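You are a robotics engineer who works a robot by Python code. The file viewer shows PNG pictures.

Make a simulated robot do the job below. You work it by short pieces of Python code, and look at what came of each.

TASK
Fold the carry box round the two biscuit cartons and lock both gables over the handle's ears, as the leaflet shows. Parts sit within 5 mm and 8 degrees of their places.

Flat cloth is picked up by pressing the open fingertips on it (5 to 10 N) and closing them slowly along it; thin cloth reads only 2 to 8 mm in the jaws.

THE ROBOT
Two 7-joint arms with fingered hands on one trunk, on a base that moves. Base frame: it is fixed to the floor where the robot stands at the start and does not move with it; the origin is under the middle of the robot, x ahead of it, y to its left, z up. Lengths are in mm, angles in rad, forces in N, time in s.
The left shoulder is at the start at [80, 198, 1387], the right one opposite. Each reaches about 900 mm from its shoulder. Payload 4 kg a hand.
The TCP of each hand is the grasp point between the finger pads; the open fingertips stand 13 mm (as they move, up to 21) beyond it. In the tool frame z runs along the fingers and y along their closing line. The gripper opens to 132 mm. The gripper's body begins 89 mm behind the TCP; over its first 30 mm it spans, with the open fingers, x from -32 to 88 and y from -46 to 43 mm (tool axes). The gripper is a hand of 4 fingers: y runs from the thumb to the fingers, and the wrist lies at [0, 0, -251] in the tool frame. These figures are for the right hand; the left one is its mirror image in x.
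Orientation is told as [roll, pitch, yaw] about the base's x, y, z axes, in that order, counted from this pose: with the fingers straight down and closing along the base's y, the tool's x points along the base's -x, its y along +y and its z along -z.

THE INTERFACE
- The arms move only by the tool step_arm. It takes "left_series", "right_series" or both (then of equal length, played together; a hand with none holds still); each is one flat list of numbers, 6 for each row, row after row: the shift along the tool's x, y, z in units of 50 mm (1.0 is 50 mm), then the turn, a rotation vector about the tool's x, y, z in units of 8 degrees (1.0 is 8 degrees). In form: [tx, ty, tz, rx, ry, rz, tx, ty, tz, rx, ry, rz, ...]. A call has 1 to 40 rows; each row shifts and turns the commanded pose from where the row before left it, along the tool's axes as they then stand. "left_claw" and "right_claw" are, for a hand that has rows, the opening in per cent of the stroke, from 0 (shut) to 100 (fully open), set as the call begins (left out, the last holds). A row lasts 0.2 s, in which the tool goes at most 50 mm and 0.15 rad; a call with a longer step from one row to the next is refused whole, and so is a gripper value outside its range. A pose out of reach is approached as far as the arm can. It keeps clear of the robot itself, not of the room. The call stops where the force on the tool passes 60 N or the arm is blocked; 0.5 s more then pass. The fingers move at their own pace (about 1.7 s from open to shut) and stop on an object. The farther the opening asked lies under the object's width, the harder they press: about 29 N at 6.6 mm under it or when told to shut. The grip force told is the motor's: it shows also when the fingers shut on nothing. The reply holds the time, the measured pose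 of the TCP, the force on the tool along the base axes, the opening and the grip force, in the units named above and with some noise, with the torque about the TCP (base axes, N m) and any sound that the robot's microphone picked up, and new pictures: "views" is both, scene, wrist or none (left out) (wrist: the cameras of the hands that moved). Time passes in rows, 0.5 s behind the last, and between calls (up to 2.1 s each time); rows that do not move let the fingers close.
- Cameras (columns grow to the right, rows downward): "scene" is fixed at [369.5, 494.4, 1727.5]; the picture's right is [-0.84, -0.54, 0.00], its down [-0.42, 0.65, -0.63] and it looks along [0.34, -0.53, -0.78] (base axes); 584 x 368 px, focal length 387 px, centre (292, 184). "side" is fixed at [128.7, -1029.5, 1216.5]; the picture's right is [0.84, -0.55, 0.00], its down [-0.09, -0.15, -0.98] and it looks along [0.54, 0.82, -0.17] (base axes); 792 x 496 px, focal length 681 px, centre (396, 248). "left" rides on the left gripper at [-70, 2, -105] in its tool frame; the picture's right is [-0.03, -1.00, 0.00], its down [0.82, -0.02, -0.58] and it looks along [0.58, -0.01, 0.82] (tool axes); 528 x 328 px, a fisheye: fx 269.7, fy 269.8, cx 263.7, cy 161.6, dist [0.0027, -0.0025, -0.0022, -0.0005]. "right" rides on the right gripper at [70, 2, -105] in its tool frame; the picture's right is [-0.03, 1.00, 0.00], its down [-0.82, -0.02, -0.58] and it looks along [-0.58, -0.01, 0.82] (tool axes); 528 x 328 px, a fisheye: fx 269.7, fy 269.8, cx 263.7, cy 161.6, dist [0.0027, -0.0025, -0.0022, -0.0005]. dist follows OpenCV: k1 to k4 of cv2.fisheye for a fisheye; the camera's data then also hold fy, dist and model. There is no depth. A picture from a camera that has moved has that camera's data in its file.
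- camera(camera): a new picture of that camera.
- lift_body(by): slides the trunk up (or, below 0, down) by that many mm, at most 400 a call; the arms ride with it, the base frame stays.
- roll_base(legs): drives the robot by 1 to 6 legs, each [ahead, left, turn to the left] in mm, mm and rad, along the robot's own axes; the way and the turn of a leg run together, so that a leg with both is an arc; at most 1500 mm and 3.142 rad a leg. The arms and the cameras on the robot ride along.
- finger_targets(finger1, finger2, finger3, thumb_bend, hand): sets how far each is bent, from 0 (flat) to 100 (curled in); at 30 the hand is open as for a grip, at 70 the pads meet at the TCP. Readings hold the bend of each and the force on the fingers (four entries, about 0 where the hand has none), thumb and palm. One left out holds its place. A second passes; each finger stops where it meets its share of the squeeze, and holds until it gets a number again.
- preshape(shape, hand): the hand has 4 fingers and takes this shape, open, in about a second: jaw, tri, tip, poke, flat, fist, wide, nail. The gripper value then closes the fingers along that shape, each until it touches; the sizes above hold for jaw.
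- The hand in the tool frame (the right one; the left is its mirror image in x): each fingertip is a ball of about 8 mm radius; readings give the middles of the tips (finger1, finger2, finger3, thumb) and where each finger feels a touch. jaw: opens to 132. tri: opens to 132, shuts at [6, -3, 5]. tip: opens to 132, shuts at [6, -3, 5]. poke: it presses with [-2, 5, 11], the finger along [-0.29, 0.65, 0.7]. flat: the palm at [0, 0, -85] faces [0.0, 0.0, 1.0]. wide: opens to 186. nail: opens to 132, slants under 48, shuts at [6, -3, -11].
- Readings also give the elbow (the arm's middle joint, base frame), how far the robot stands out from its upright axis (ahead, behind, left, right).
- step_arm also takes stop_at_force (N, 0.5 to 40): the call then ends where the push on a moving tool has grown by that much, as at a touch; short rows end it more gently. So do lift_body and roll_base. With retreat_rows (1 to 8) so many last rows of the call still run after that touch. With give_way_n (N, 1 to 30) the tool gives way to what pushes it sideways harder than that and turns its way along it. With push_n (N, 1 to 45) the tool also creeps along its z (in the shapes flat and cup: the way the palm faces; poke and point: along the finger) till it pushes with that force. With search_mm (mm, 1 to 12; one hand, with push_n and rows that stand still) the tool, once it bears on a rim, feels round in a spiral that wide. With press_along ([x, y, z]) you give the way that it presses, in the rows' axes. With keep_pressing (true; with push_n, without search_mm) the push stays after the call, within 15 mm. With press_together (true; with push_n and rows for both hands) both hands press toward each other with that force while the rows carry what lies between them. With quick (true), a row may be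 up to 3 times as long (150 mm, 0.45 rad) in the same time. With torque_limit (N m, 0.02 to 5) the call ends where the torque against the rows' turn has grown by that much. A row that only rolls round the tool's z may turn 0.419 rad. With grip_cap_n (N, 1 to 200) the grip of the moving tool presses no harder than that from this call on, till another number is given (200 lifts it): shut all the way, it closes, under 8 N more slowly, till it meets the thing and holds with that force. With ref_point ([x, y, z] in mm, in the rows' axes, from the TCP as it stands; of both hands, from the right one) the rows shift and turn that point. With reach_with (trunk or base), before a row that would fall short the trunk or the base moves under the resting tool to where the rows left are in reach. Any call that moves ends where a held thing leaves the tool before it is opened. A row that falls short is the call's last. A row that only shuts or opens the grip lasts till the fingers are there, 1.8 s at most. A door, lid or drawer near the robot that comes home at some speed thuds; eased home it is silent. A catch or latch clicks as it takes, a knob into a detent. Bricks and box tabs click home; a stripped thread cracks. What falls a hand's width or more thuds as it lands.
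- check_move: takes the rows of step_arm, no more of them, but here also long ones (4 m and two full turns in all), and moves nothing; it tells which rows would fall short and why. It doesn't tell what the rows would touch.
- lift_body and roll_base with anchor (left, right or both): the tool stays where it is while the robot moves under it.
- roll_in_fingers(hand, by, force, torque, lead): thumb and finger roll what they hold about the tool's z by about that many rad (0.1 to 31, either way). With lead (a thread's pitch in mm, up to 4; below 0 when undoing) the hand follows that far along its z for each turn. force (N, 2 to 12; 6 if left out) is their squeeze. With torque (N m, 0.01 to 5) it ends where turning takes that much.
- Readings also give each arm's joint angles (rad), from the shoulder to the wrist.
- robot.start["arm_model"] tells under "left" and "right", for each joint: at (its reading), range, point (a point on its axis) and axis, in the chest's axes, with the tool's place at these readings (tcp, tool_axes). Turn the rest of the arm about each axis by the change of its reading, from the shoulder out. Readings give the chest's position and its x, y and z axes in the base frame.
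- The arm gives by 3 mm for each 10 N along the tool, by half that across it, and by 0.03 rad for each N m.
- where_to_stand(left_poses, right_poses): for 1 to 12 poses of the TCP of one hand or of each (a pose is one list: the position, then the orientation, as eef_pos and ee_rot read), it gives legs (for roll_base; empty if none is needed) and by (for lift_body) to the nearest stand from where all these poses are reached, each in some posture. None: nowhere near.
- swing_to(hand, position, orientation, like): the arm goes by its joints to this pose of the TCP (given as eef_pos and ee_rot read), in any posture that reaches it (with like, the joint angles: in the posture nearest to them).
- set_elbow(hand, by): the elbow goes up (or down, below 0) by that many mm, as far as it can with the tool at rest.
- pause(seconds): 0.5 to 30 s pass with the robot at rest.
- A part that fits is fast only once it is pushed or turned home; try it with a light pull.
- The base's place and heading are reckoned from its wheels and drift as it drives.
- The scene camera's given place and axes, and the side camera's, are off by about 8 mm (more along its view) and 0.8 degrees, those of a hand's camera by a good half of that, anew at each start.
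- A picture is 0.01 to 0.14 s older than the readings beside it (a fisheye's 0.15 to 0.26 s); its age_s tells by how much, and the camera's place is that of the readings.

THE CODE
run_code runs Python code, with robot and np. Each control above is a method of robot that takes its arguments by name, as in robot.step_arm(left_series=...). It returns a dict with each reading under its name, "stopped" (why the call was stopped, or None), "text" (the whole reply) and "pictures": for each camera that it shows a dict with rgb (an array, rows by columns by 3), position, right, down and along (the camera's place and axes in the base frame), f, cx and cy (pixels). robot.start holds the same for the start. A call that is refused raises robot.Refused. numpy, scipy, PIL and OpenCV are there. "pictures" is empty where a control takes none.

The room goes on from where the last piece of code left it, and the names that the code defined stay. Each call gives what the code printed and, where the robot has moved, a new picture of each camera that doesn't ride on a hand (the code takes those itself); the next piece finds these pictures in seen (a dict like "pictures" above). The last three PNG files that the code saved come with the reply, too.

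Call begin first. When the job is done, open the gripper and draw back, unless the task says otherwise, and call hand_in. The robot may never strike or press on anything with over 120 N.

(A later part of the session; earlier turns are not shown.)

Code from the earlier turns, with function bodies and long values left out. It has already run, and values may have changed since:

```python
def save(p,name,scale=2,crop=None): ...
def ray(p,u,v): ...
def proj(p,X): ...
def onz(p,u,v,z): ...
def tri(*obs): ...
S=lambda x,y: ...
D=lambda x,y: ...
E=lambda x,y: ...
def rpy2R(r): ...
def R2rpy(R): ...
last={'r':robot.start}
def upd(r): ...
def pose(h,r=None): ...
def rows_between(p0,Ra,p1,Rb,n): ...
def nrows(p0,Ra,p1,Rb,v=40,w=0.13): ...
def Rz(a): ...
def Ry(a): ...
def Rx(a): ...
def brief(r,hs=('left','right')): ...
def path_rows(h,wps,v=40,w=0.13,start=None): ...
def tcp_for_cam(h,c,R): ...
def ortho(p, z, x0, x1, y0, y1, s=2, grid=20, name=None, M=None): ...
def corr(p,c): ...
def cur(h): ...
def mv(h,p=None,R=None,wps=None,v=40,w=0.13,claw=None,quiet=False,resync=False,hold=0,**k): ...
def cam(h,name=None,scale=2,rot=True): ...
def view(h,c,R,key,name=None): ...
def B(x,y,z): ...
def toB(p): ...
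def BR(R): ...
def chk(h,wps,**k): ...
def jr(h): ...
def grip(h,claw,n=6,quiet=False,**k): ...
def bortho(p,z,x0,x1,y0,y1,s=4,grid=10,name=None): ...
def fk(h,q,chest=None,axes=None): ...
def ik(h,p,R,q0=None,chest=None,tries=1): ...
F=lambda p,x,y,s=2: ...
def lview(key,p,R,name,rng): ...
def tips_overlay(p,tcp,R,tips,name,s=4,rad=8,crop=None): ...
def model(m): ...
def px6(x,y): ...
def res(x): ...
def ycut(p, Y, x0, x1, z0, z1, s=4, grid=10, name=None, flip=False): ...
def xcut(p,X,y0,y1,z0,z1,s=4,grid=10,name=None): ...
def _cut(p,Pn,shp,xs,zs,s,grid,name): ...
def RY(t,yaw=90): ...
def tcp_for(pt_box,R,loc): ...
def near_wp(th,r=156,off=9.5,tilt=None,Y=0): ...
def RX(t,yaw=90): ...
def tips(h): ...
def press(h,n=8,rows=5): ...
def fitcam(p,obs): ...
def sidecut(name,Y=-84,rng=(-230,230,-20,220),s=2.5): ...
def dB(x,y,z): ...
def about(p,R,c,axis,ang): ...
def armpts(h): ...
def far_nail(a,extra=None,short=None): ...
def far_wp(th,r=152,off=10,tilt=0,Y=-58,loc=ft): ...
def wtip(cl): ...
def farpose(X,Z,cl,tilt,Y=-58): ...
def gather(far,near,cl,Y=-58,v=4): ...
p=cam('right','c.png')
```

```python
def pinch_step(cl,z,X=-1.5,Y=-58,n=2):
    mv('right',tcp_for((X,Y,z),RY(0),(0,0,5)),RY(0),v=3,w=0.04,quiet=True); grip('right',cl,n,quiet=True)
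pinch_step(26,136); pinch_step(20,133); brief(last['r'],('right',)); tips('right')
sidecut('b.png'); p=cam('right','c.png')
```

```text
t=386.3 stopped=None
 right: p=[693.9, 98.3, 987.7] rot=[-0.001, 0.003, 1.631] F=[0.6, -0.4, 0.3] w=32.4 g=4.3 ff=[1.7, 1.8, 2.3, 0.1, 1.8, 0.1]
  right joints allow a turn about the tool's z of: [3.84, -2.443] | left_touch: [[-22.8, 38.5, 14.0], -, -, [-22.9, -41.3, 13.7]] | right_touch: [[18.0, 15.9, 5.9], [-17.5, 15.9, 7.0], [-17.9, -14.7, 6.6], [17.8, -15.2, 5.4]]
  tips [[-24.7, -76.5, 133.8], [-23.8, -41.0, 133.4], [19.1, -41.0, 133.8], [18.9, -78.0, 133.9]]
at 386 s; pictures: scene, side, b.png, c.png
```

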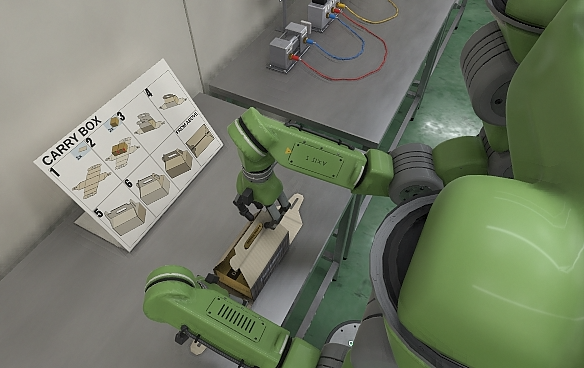

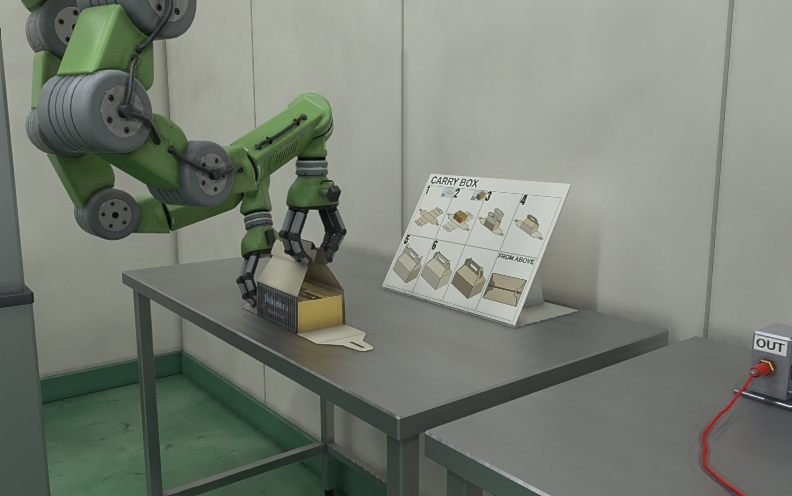

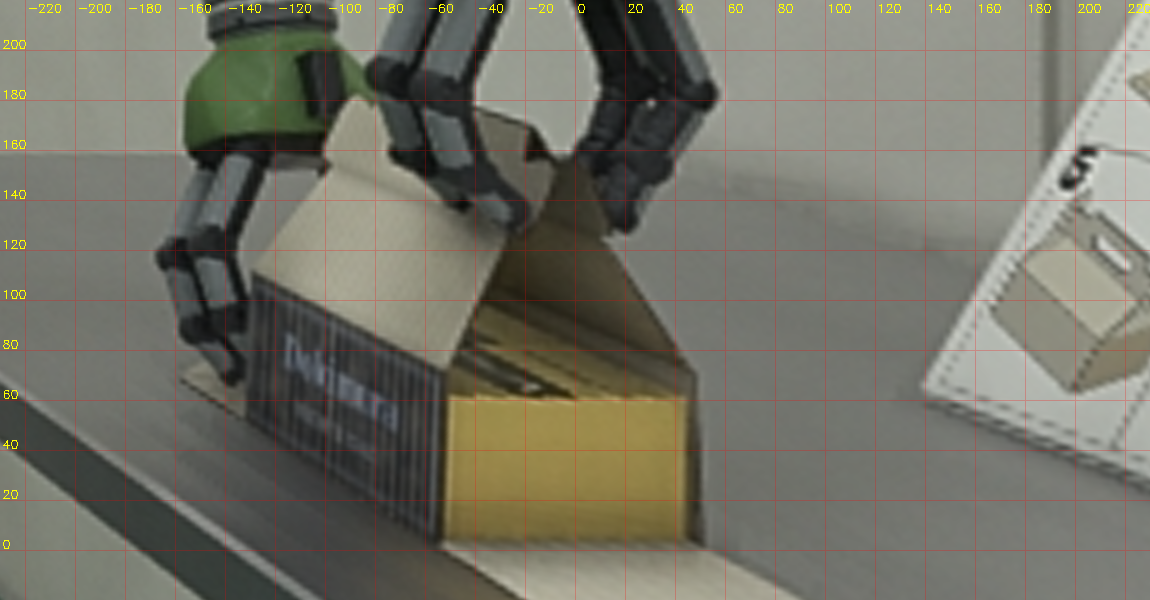

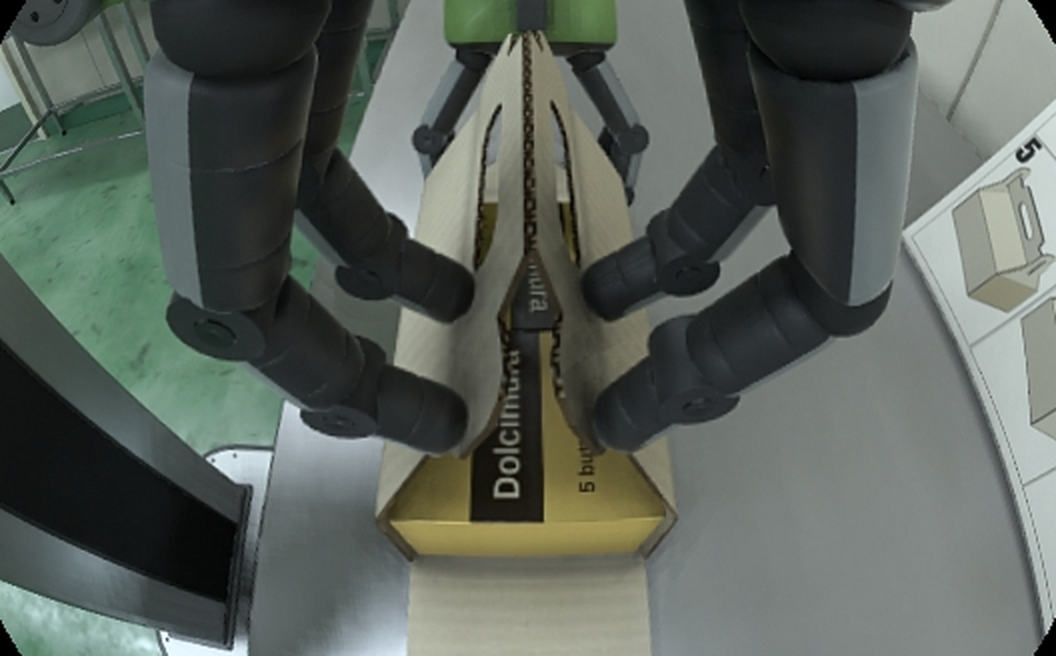

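```python
pinch_step(14,130); pinch_step(9,126); brief(last['r'],('right',)); tips('right')
sidecut('a.png',rng=(-140,120,-10,190),s=4)
pinch_step(5,123); pinch_step(2,120); grip('right',0,4,grip_cap_n=20); tips('right')
sidecut('b.png',rng=(-140,120,-10,190),s=4); p=cam('right','c.png')
```

```text
t=390.0 stopped=None
 right: p=[694.5, 99.3, 977.6] rot=[0.002, 0.003, 1.633] F=[-0.7, 3.6, 0.1] w=22.4 g=12.2 ff=[5.4, 5.0, 5.3, 0.0, 5.1, 0.0]
  right joints allow a turn about the tool's z of: [3.84, -2.618] | left_touch: [[-23.2, 38.2, 14.2], -, -, [-23.6, -41.6, 13.5]] | right_touch: [[18.2, 10.4, 4.1], [-18.0, 9.9, 4.2], [-18.1, -8.5, 2.9], [18.9, -7.4, 3.9]]
  tips [[-16.1, -75.9, 124.7], [-17.1, -39.7, 124.4], [12.0, -40.1, 124.9], [12.2, -76.1, 124.0]]
t=393.9 stopped=None
 right: p=[694.1, 99.5, 972.5] rot=[0.002, 0.003, 1.631] F=[0.0, 5.2, 0.1] w=18.2 g=20.2 ff=[7.8, 7.9, 9.0, 0.0, 7.1, 0.0]
  right joints allow a turn about the tool's z of: [3.84, -2.618] | left_touch: [[-22.4, 37.9, 14.4], -, -, [-23.5, -41.3, 14.0]] | right_touch: [[17.6, 1.9, 0.5], [-17.7, 2.2, 1.5], [-17.4, -1.4, 0.2], [17.9, -2.3, -0.1]]
  tips [[-9.8, -75.4, 122.2], [-10.0, -40.1, 120.8], [5.6, -39.3, 121.3], [5.8, -76.1, 122.0]]
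at 394 s; pictures: scene, side, a.png, b.png, c.png
```

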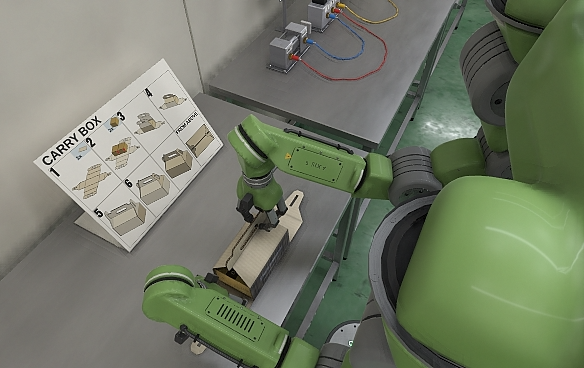

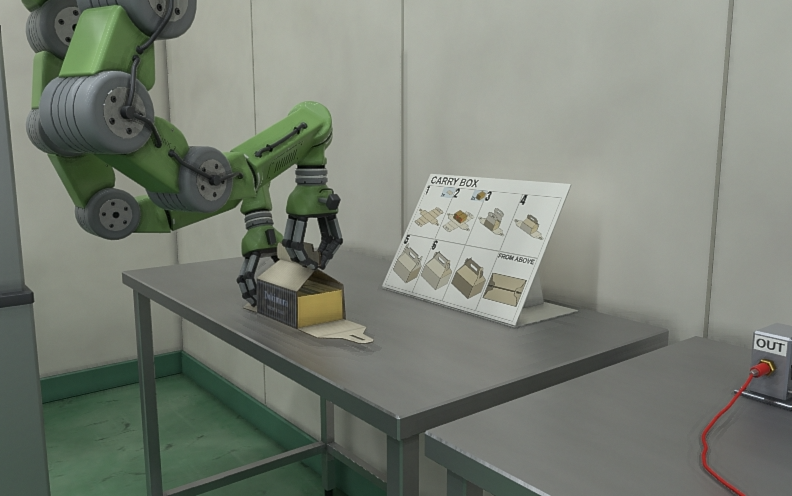

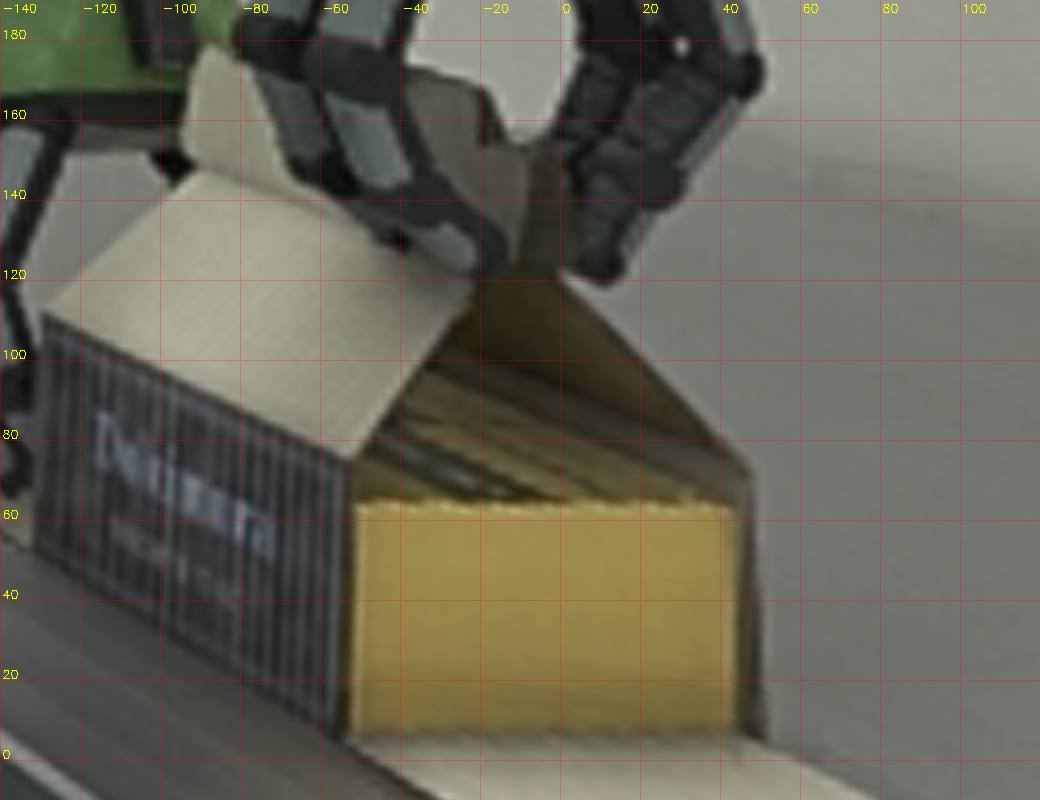

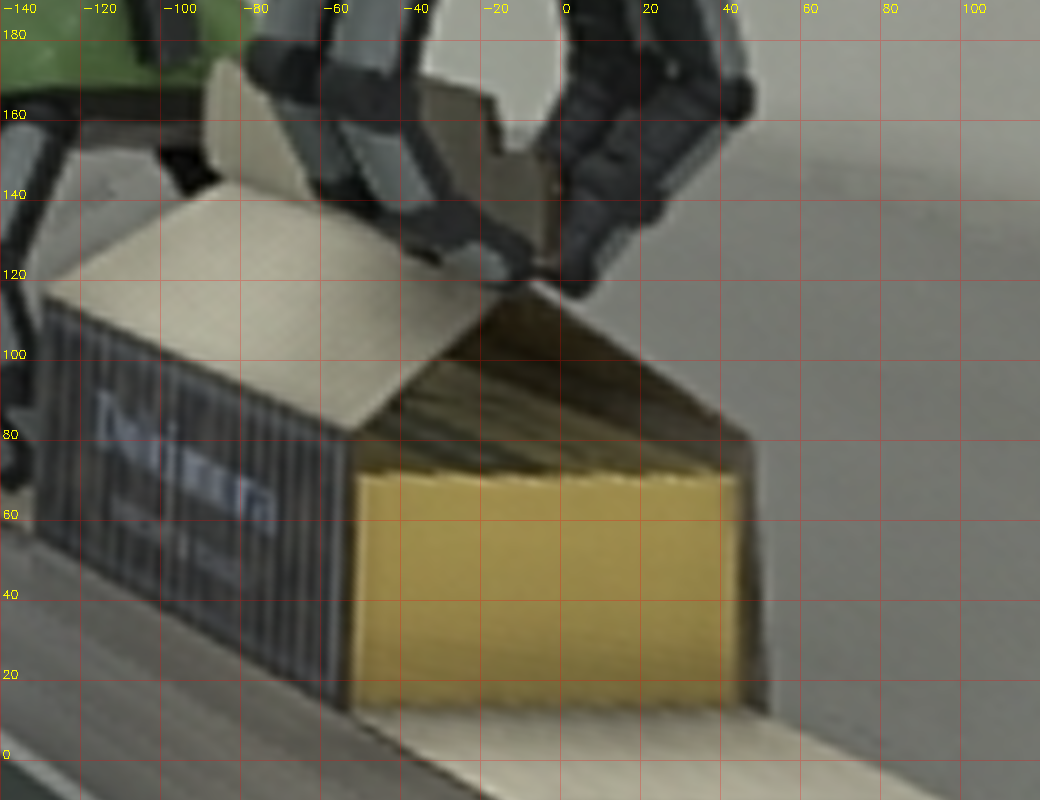

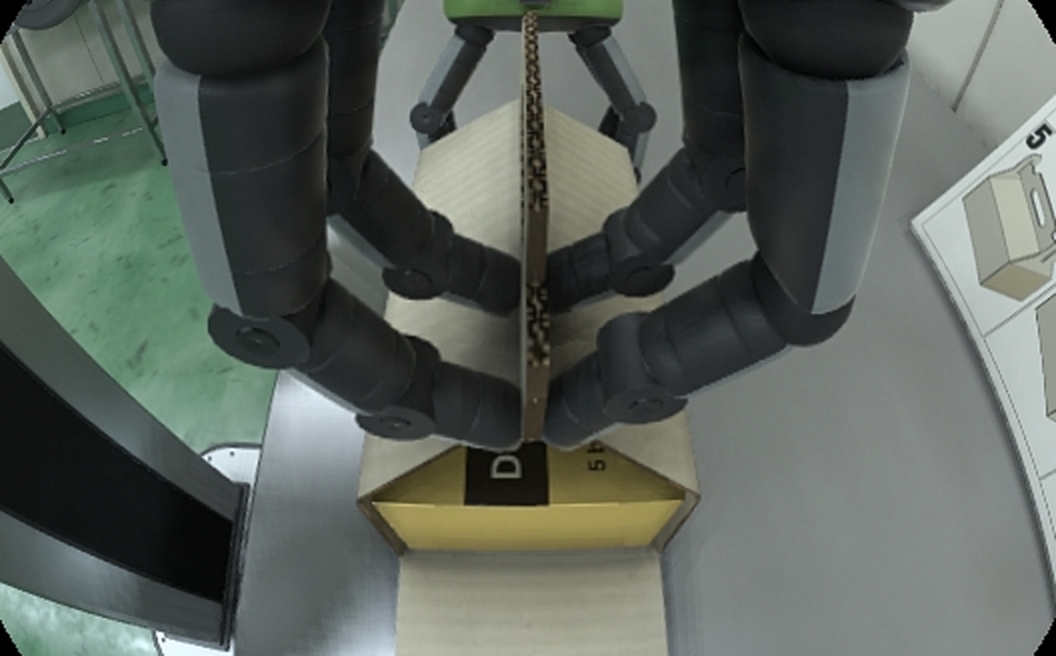

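```python
p0,Rq=pose('left')
mv('left',wps=[(p0+[0,0,6],Rq),(p0+dB(0,25,45),Rq)],v=4,hold=1,resync=True)
brief(last['r'],('right',))
sidecut('a.png',rng=(-170,130,-20,190),s=3.5)
p0,Rq=pose('right')
mv('right',*about(p0,Rq,p0,dB(1,0,0),np.radians(3)),v=2,w=0.02,hold=1,resync=True)
p0,Rq=cur('right')
mv('right',p0+[0,0,-16],Rq,v=1.5,stop_at_force=3); tips('right')
sidecut('b.png',rng=(-170,130,-20,190),s=3.5); cam('left','c.png');
```

```text
t=397.4 stopped=None
 left: p=[685.0, 301.7, 915.6] rot=[0.009, 0.385, 1.634] F=[-0.4, 0.1, 0.6] w=58.7 g=0.1 ff=[0.0, 0.1, 0.1, 0.0, 0.0, 0.1]
  left joints allow a turn about the tool's z of: [2.094, -4.014] | right_touch: [[17.5, 1.5, 0.0], [-17.9, 1.8, 0.9], [-17.5, -1.9, -0.2], [18.7, -1.7, 1.5]]
t=397.4 stopped=None
 right: p=[695.1, 98.5, 973.6] rot=[0.002, 0.007, 1.634] F=[-0.6, -1.2, 0.0] w=17.1 g=20.0 ff=[8.5, 8.4, 8.8, 0.0, 8.2, 0.1]
  left joints allow a turn about the tool's z of: [2.094, -4.014] | right_touch: [[17.5, 1.5, 0.0], [-17.9, 1.8, 0.9], [-17.5, -1.9, -0.2], [18.7, -1.7, 1.5]]
t=398.8 stopped=None
 right: p=[694.9, 98.3, 973.9] rot=[-0.001, -0.044, 1.635] F=[0.6, 0.3, -0.2] w=17.1 g=19.8 ff=[8.6, 8.6, 8.8, 0.1, 8.2, 0.1]
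  right joints allow a turn about the tool's z of: [3.84, -2.618] | right_touch: [[18.7, 1.7, 1.1], [-18.2, 2.4, 1.1], [-18.5, -2.6, 0.0], [19.7, -1.8, 1.0]]
t=401.5 stopped=stopped in row 11 (right hand): the force on the tool changed by as much as was asked; the commanded pose now lies on the row's line, as far along as the tool got
 right: p=[693.5, 98.6, 963.5] rot=[0.0, -0.04, 1.633] F=[-0.1, 0.7, 1.4] w=17.8 g=19.6 ff=[11.4, 8.2, 8.9, 0.0, 8.3, 0.0]
  right joints allow a turn about the tool's z of: [3.84, -2.618] | stopped in row 11 (right hand): the force on the tool changed by as much as was asked; the commanded pose now lies on the row's line, as far along as the tool got | right_touch: [[17.3, 2.6, 3.6], [-17.7, 1.4, 0.9], [-18.2, -2.1, 1.0], [18.4, -2.3, 0.3]]
  tips [[-10.4, -76.3, 112.4], [-9.2, -40.3, 114.2], [4.9, -40.1, 113.1], [4.9, -77.8, 112.6]]
at 402 s; pictures: scene, side, a.png, b.png, c.png
```

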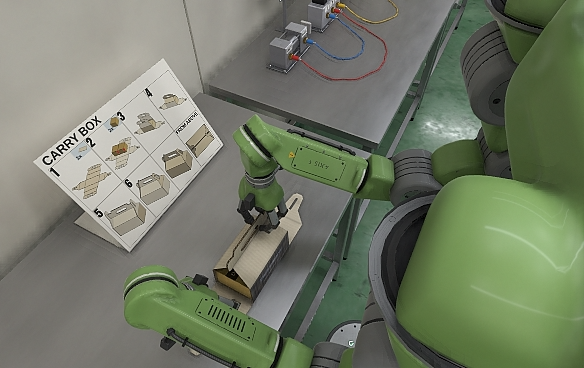

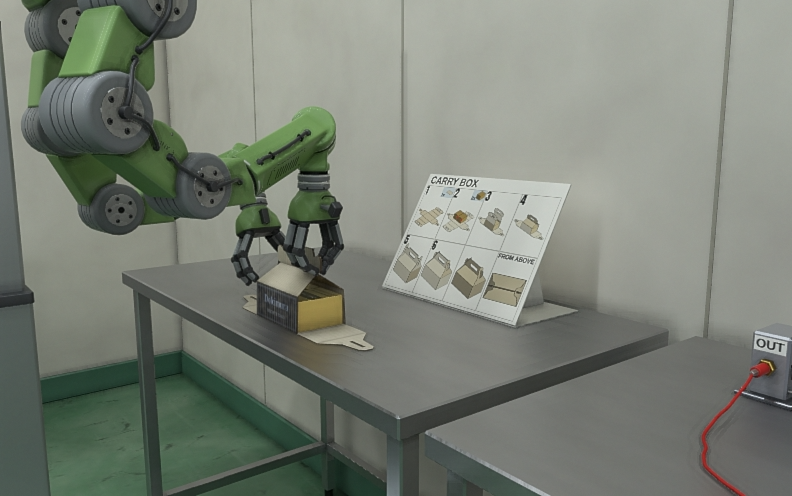

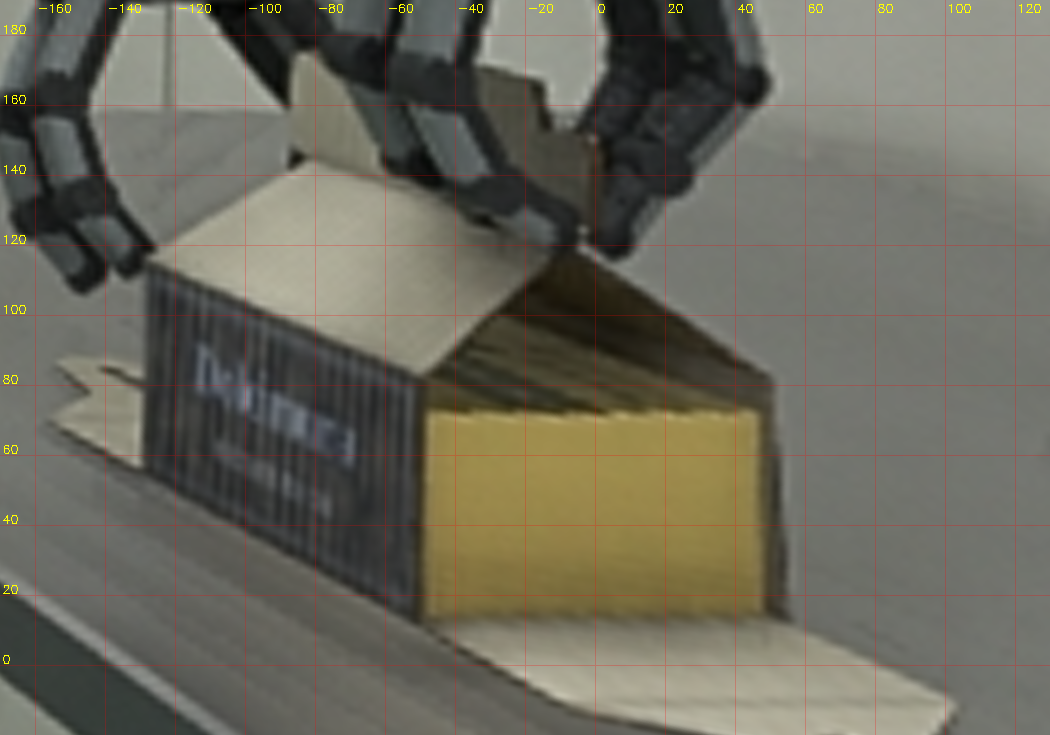

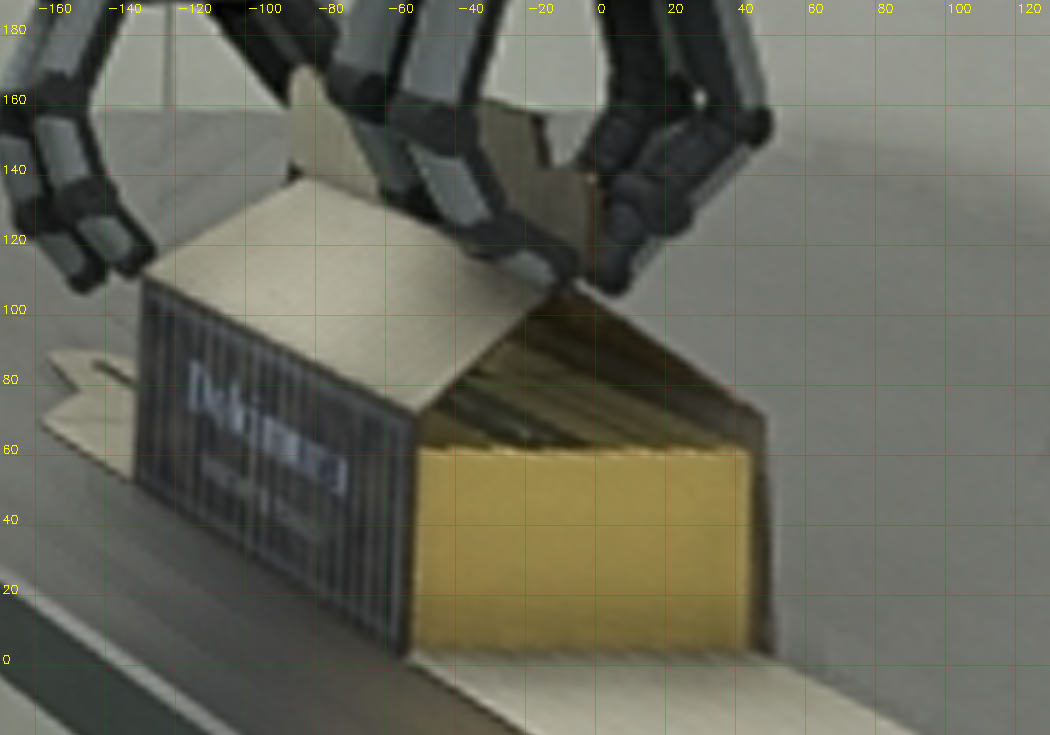

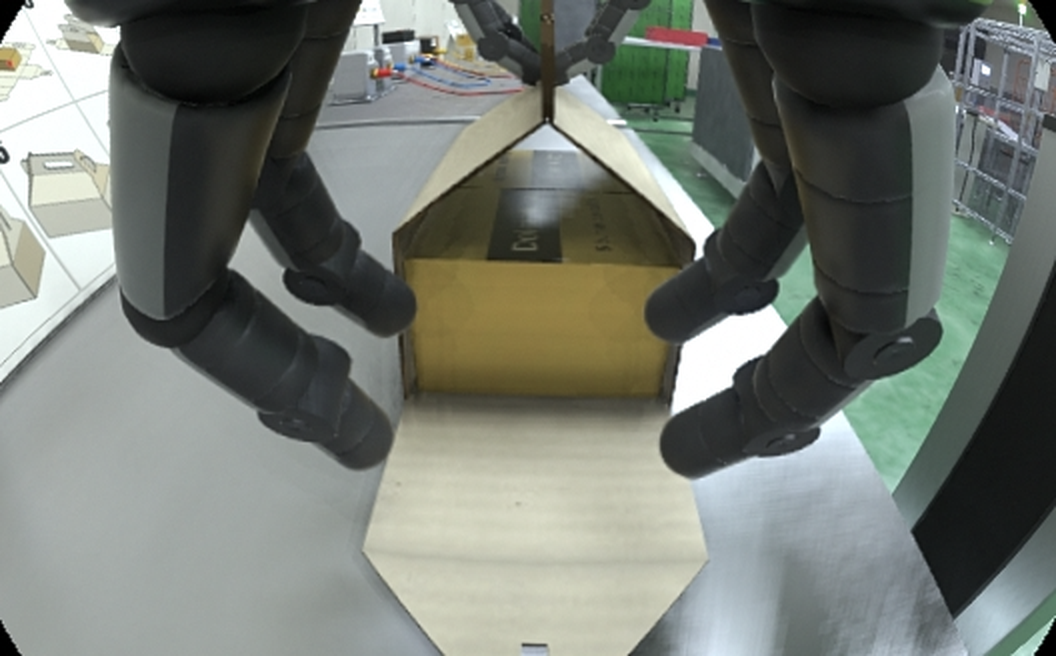

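```python
mv('left',B(0,200,110),RX(25),v=10,w=0.05,hold=2,claw=90); jr('left')
p=cam('left','c.png'); ycut(p,84,-80,80,-10,170,6,10,'a.png'); bortho(p,2,-70,70,70,250,6,10,'b.png');
```

```text
t=403.4 stopped=None
 left: p=[682.1, 356.7, 956.7] rot=[-0.001, 0.437, 1.633] F=[-0.1, 0.3, -0.7] w=116.8 g=0.1 ff=[0.0, 0.0, 0.0, 0.0, 0.0, 0.0]
  left joints allow a turn about the tool's z of: [1.92, -4.363] | right_touch: [[17.2, 2.8, 0.9], [-18.3, 2.1, -0.7], [-17.9, -2.2, 0.0], [19.4, -2.0, 0.2]]
   q [0.309, -0.25, 0.744, 1.477, 2.306, 2.876, -1.421] elbow [400.3, 354.6, 1097.2] chest [270.3, 124.6, 1392.3]
at 403 s; pictures: scene, side, c.png, a.png, b.png
```

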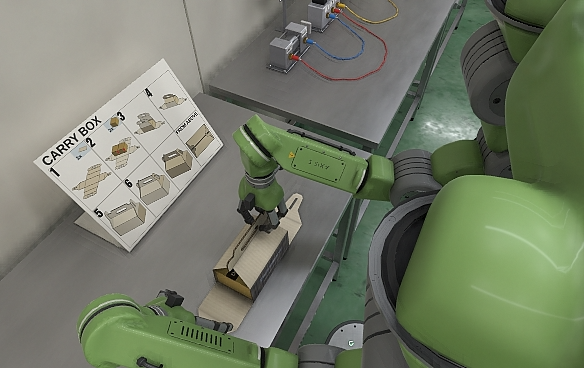

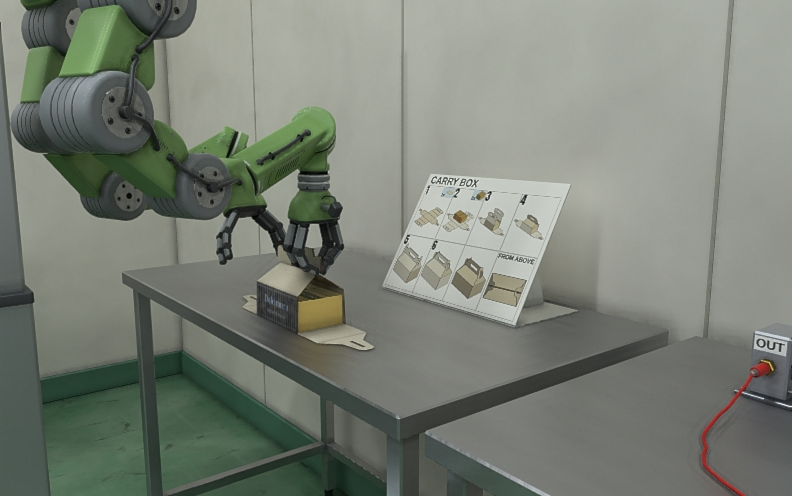

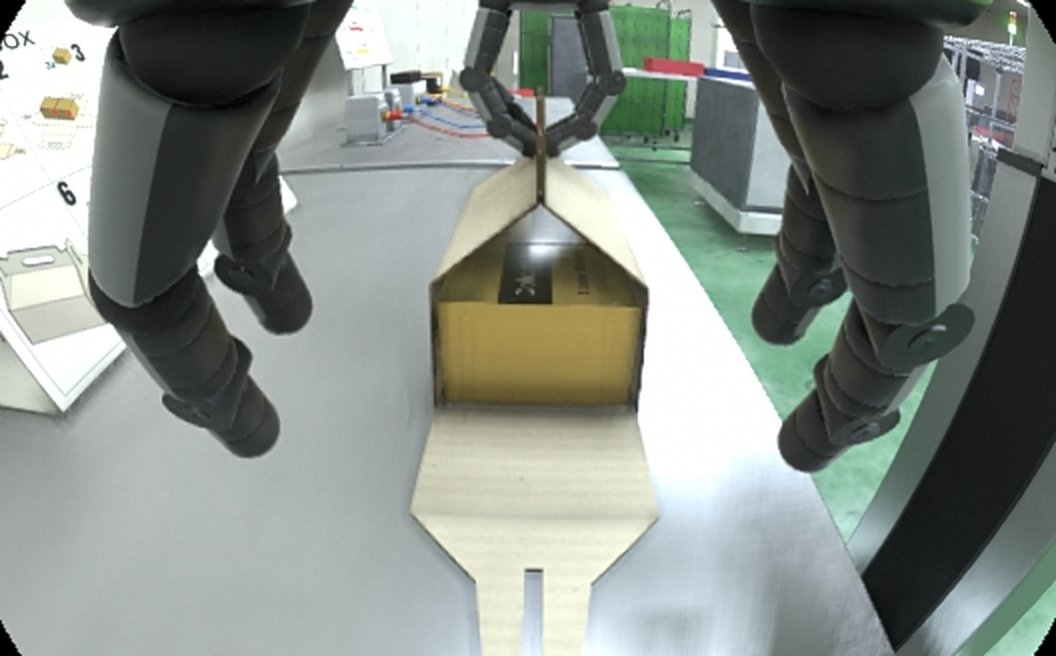

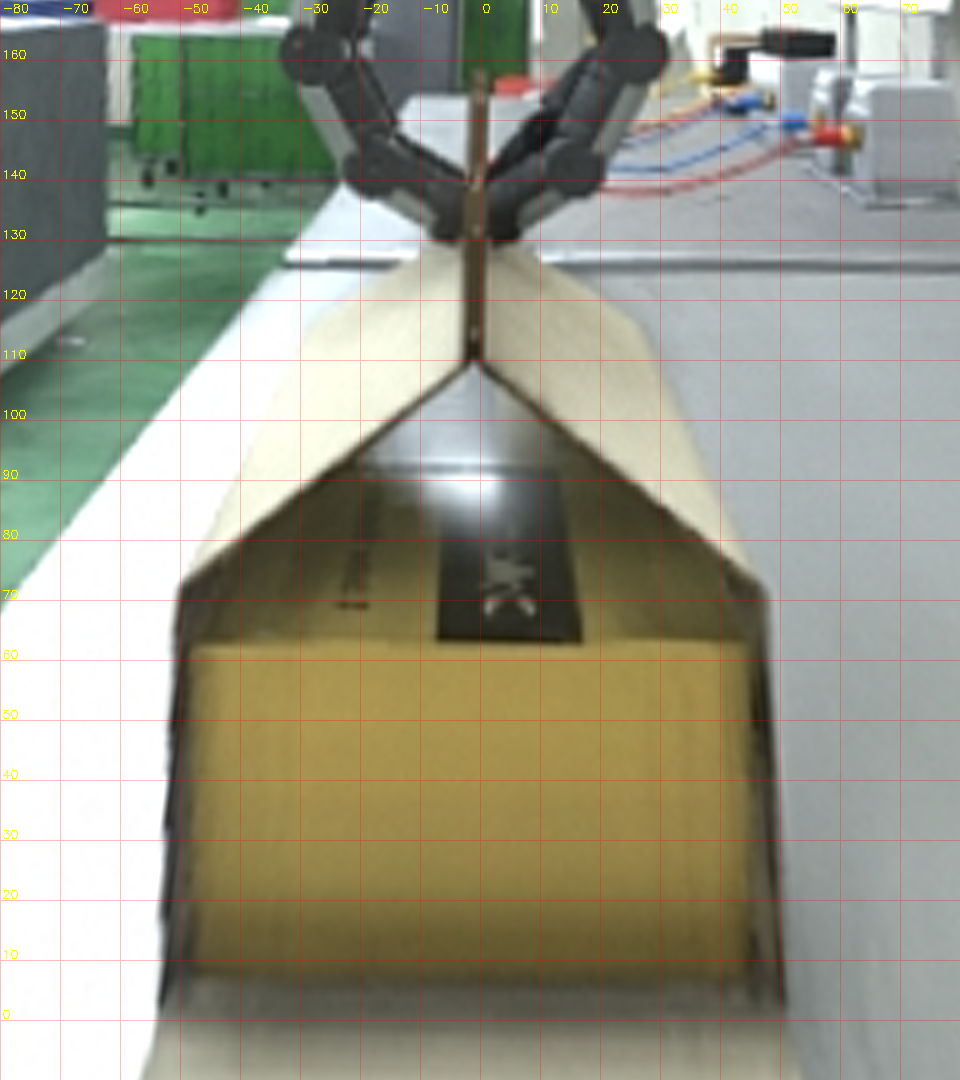

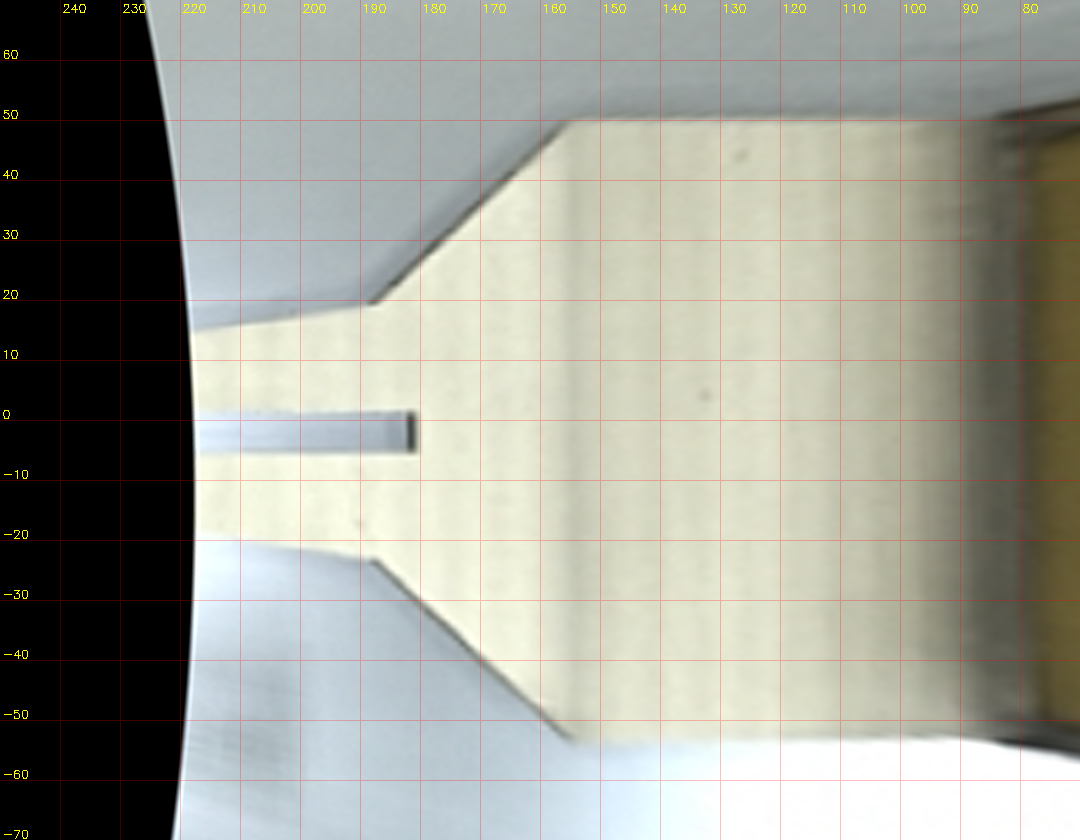

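```python
inner=(18,0,5)
XG=-1.7
def gab_wp(th,Rr=130,off=12,tilt=None,X=None):
    t=np.radians(th); Y=86+Rr*np.cos(t)+off*np.sin(t); Z=1+Rr*np.sin(t)-off*np.cos(t)
    tl=min(max(th-15,0)/75*22,22) if tilt is None else tilt
    return tcp_for((XG if X is None else X,Y,Z),RX(tl),inner),RX(tl)
chk('left',[(tcp_for((XG,265,14),RX(0),inner),RX(0))]+[gab_wp(a) for a in (12,30,45,60,75,90,102)])
for a in (12,30,45,60,75,90,102):
    q,e=ik('left',*gab_wp(a)); print(a,np.round(q,2).tolist(),round(e,1))
home_r=pose('right')
mv('right',home_r[0]+[0,0,45],home_r[1],v=5,hold=2,resync=True)
p=cam('left','c.png'); sidecut('a.png',rng=(-170,130,-20,220),s=3.5)
```

```text
every row is in reach
left fingertips at the last pose, as now bent (base frame): [[618.0, 257.0, 964.0], [619.0, 223.0, 976.0], [754.0, 232.0, 976.0], [751.0, 265.0, 964.0]]
12 [0.11, -0.23, 0.51, 1.55, 2.29, 2.32, -0.98] 0.0
30 [0.13, -0.24, 0.6, 1.59, 2.21, 2.54, -1.13] 0.0
45 [0.14, -0.27, 0.68, 1.58, 2.15, 2.71, -1.24] 0.0
60 [0.12, -0.3, 0.77, 1.56, 2.13, 2.83, -1.28] 0.0
75 [0.09, -0.31, 0.81, 1.56, 2.19, 2.86, -1.23] 0.0
90 [0.04, -0.26, 0.72, 1.63, 2.28, 2.86, -1.14] 0.0
102 [-0.03, -0.21, 0.62, 1.7, 2.31, 2.83, -1.03] 0.0
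t=405.8 stopped=None
 right: p=[694.1, 97.9, 1008.4] rot=[-0.002, -0.053, 1.634] F=[0.2, 0.0, -1.1] w=18.2 g=20.5 ff=[8.6, 8.8, 9.0, 0.1, 8.1, 0.0]
  right joints allow a turn about the tool's z of: [3.84, -2.443] | right_touch: [[18.8, 2.2, 1.3], [-18.1, 1.9, -0.4], [-18.1, -2.1, 1.6], [19.6, -1.2, -0.4]]
at 406 s; pictures: scene, side, c.png, a.png
```

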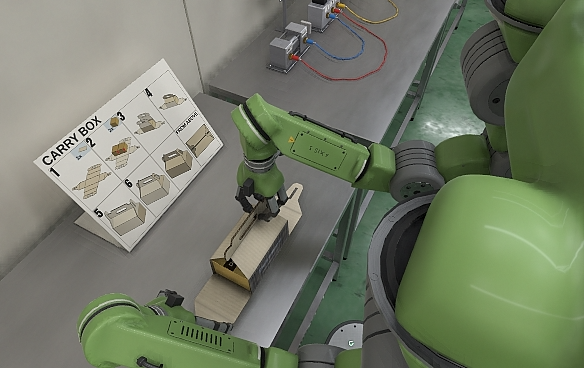

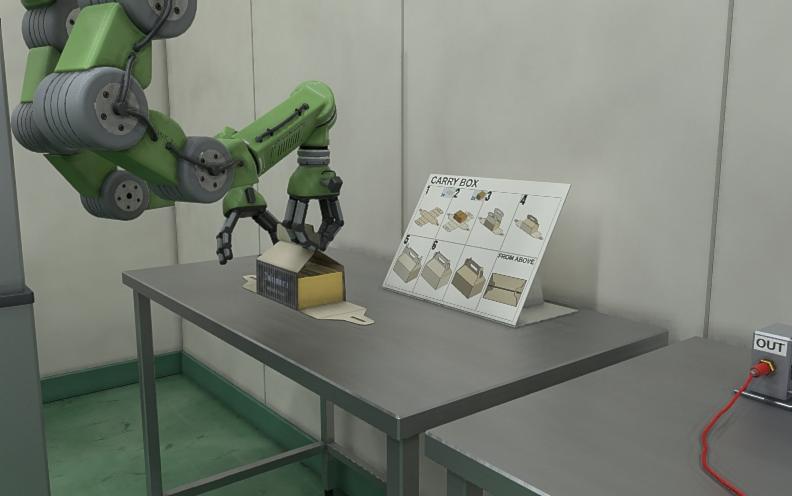

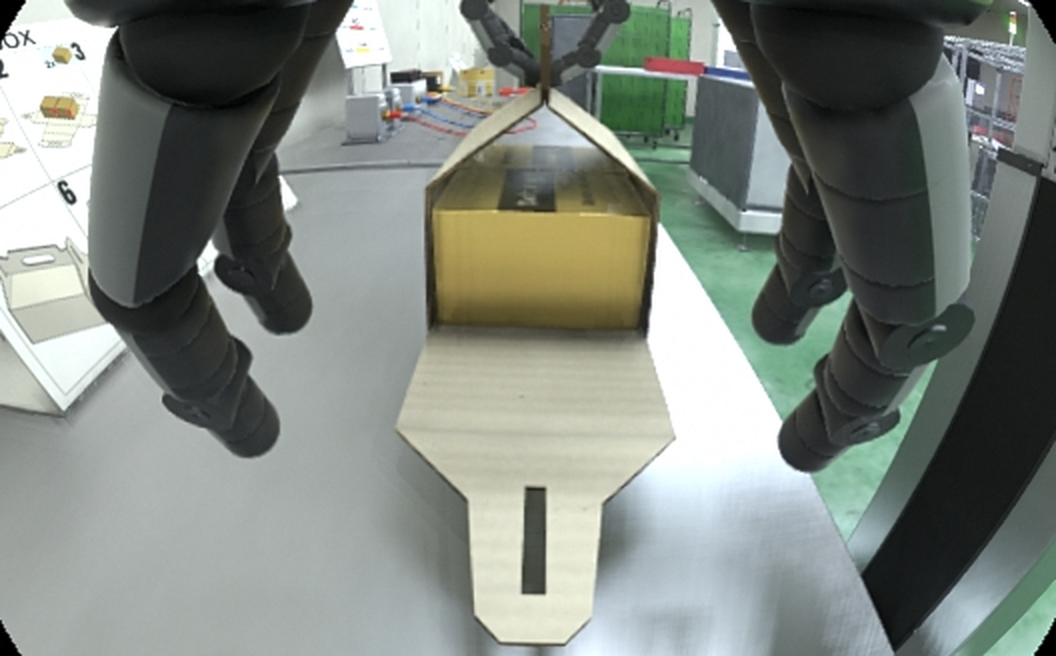

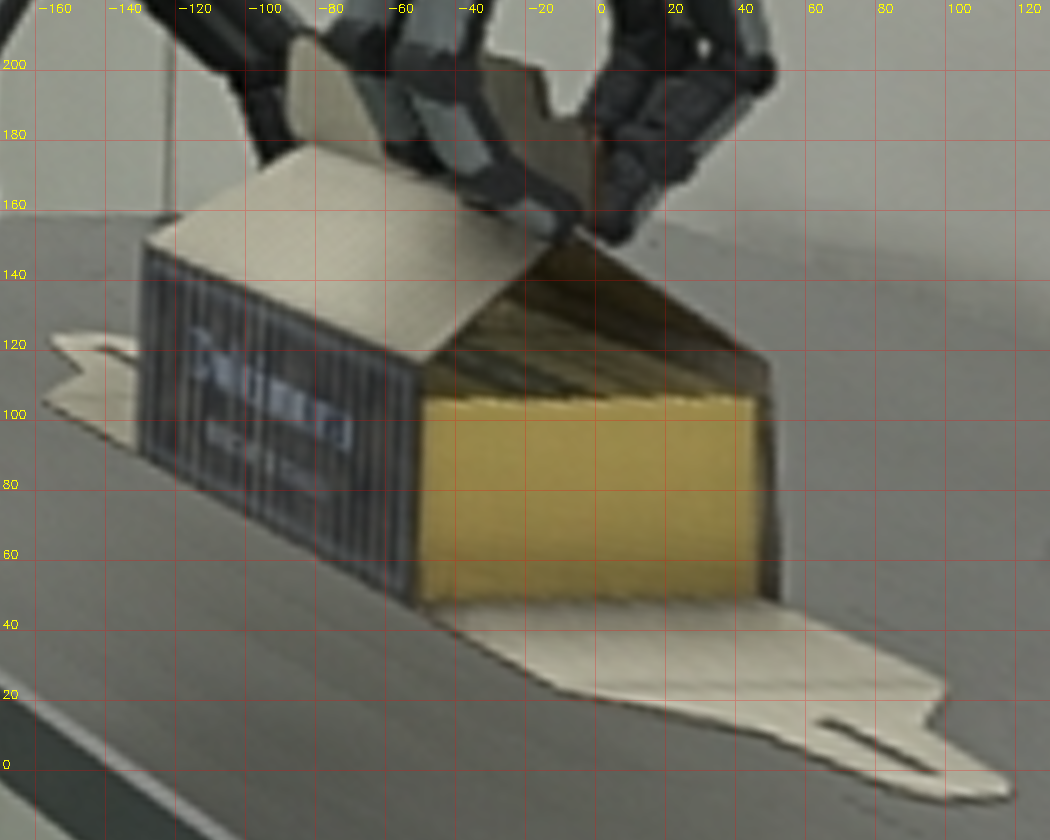

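```python
mv('left',tcp_for((XG,216,75),RX(0),inner),RX(0),v=8,w=0.06,hold=1,claw=60); jr('left')
mv('left',tcp_for((XG,216,16),RX(0),inner),RX(0),v=6,hold=1,stop_at_force=3); tips('left')
grip('left',8,5); tips('left')
p=cam('left','c.png'); cam('right','a.png');
```

```text
t=407.8 stopped=None
 left: p=[676.8, 391.0, 926.6] rot=[0.002, 0.001, 1.633] F=[-1.1, 0.3, 0.0] w=78.4 g=0.0 ff=[0.1, 0.0, 0.0, 0.0, 0.1, 0.1]
  left joints allow a turn about the tool's z of: [2.094, -4.363] | right_touch: [[17.5, 2.2, 1.2], [-19.0, 2.6, 0.3], [-17.5, -1.8, -0.6], [18.3, -2.2, 0.8]]
   q [0.113, -0.295, 0.702, 1.539, 2.128, 2.538, -1.138] elbow [385.2, 336.7, 1100.3] chest [270.7, 125.3, 1401.0]
t=410.7 stopped=None
 left: p=[676.4, 390.3, 867.3] rot=[0.002, 0.001, 1.633] F=[-0.9, 0.5, -1.0] w=78.5 g=0.0 ff=[0.1, 0.0, 0.0, 0.0, 0.1, 0.0]
  left joints allow a turn about the tool's z of: [2.094, -4.014] | right_touch: [[17.1, 1.6, 0.9], [-17.3, 1.9, 0.5], [-19.0, -2.5, 0.2], [17.4, -1.5, 1.9]]
  tips [[-49.2, 251.7, 11.6], [-49.1, 215.9, 11.8], [45.8, 216.3, 11.7], [46.2, 252.1, 11.9]]
t=412.8 stopped=None
 left: p=[676.4, 390.2, 867.4] rot=[0.002, 0.003, 1.633] F=[0.2, -0.4, 0.7] w=10.6 g=0.0 ff=[0.0, 0.1, 0.1, 0.0, 0.0, 0.0]
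  left joints allow a turn about the tool's z of: [2.094, -4.014] | right_touch: [[17.9, 1.8, 1.8], [-17.6, 2.5, -0.2], [-17.9, -2.4, -0.3], [18.0, -2.3, 0.0]]
  tips [[-14.9, 252.8, 12.5], [-15.4, 215.1, 12.0], [10.4, 216.0, 11.9], [10.0, 251.5, 13.2]]
at 413 s; pictures: scene, side, c.png, a.png
```

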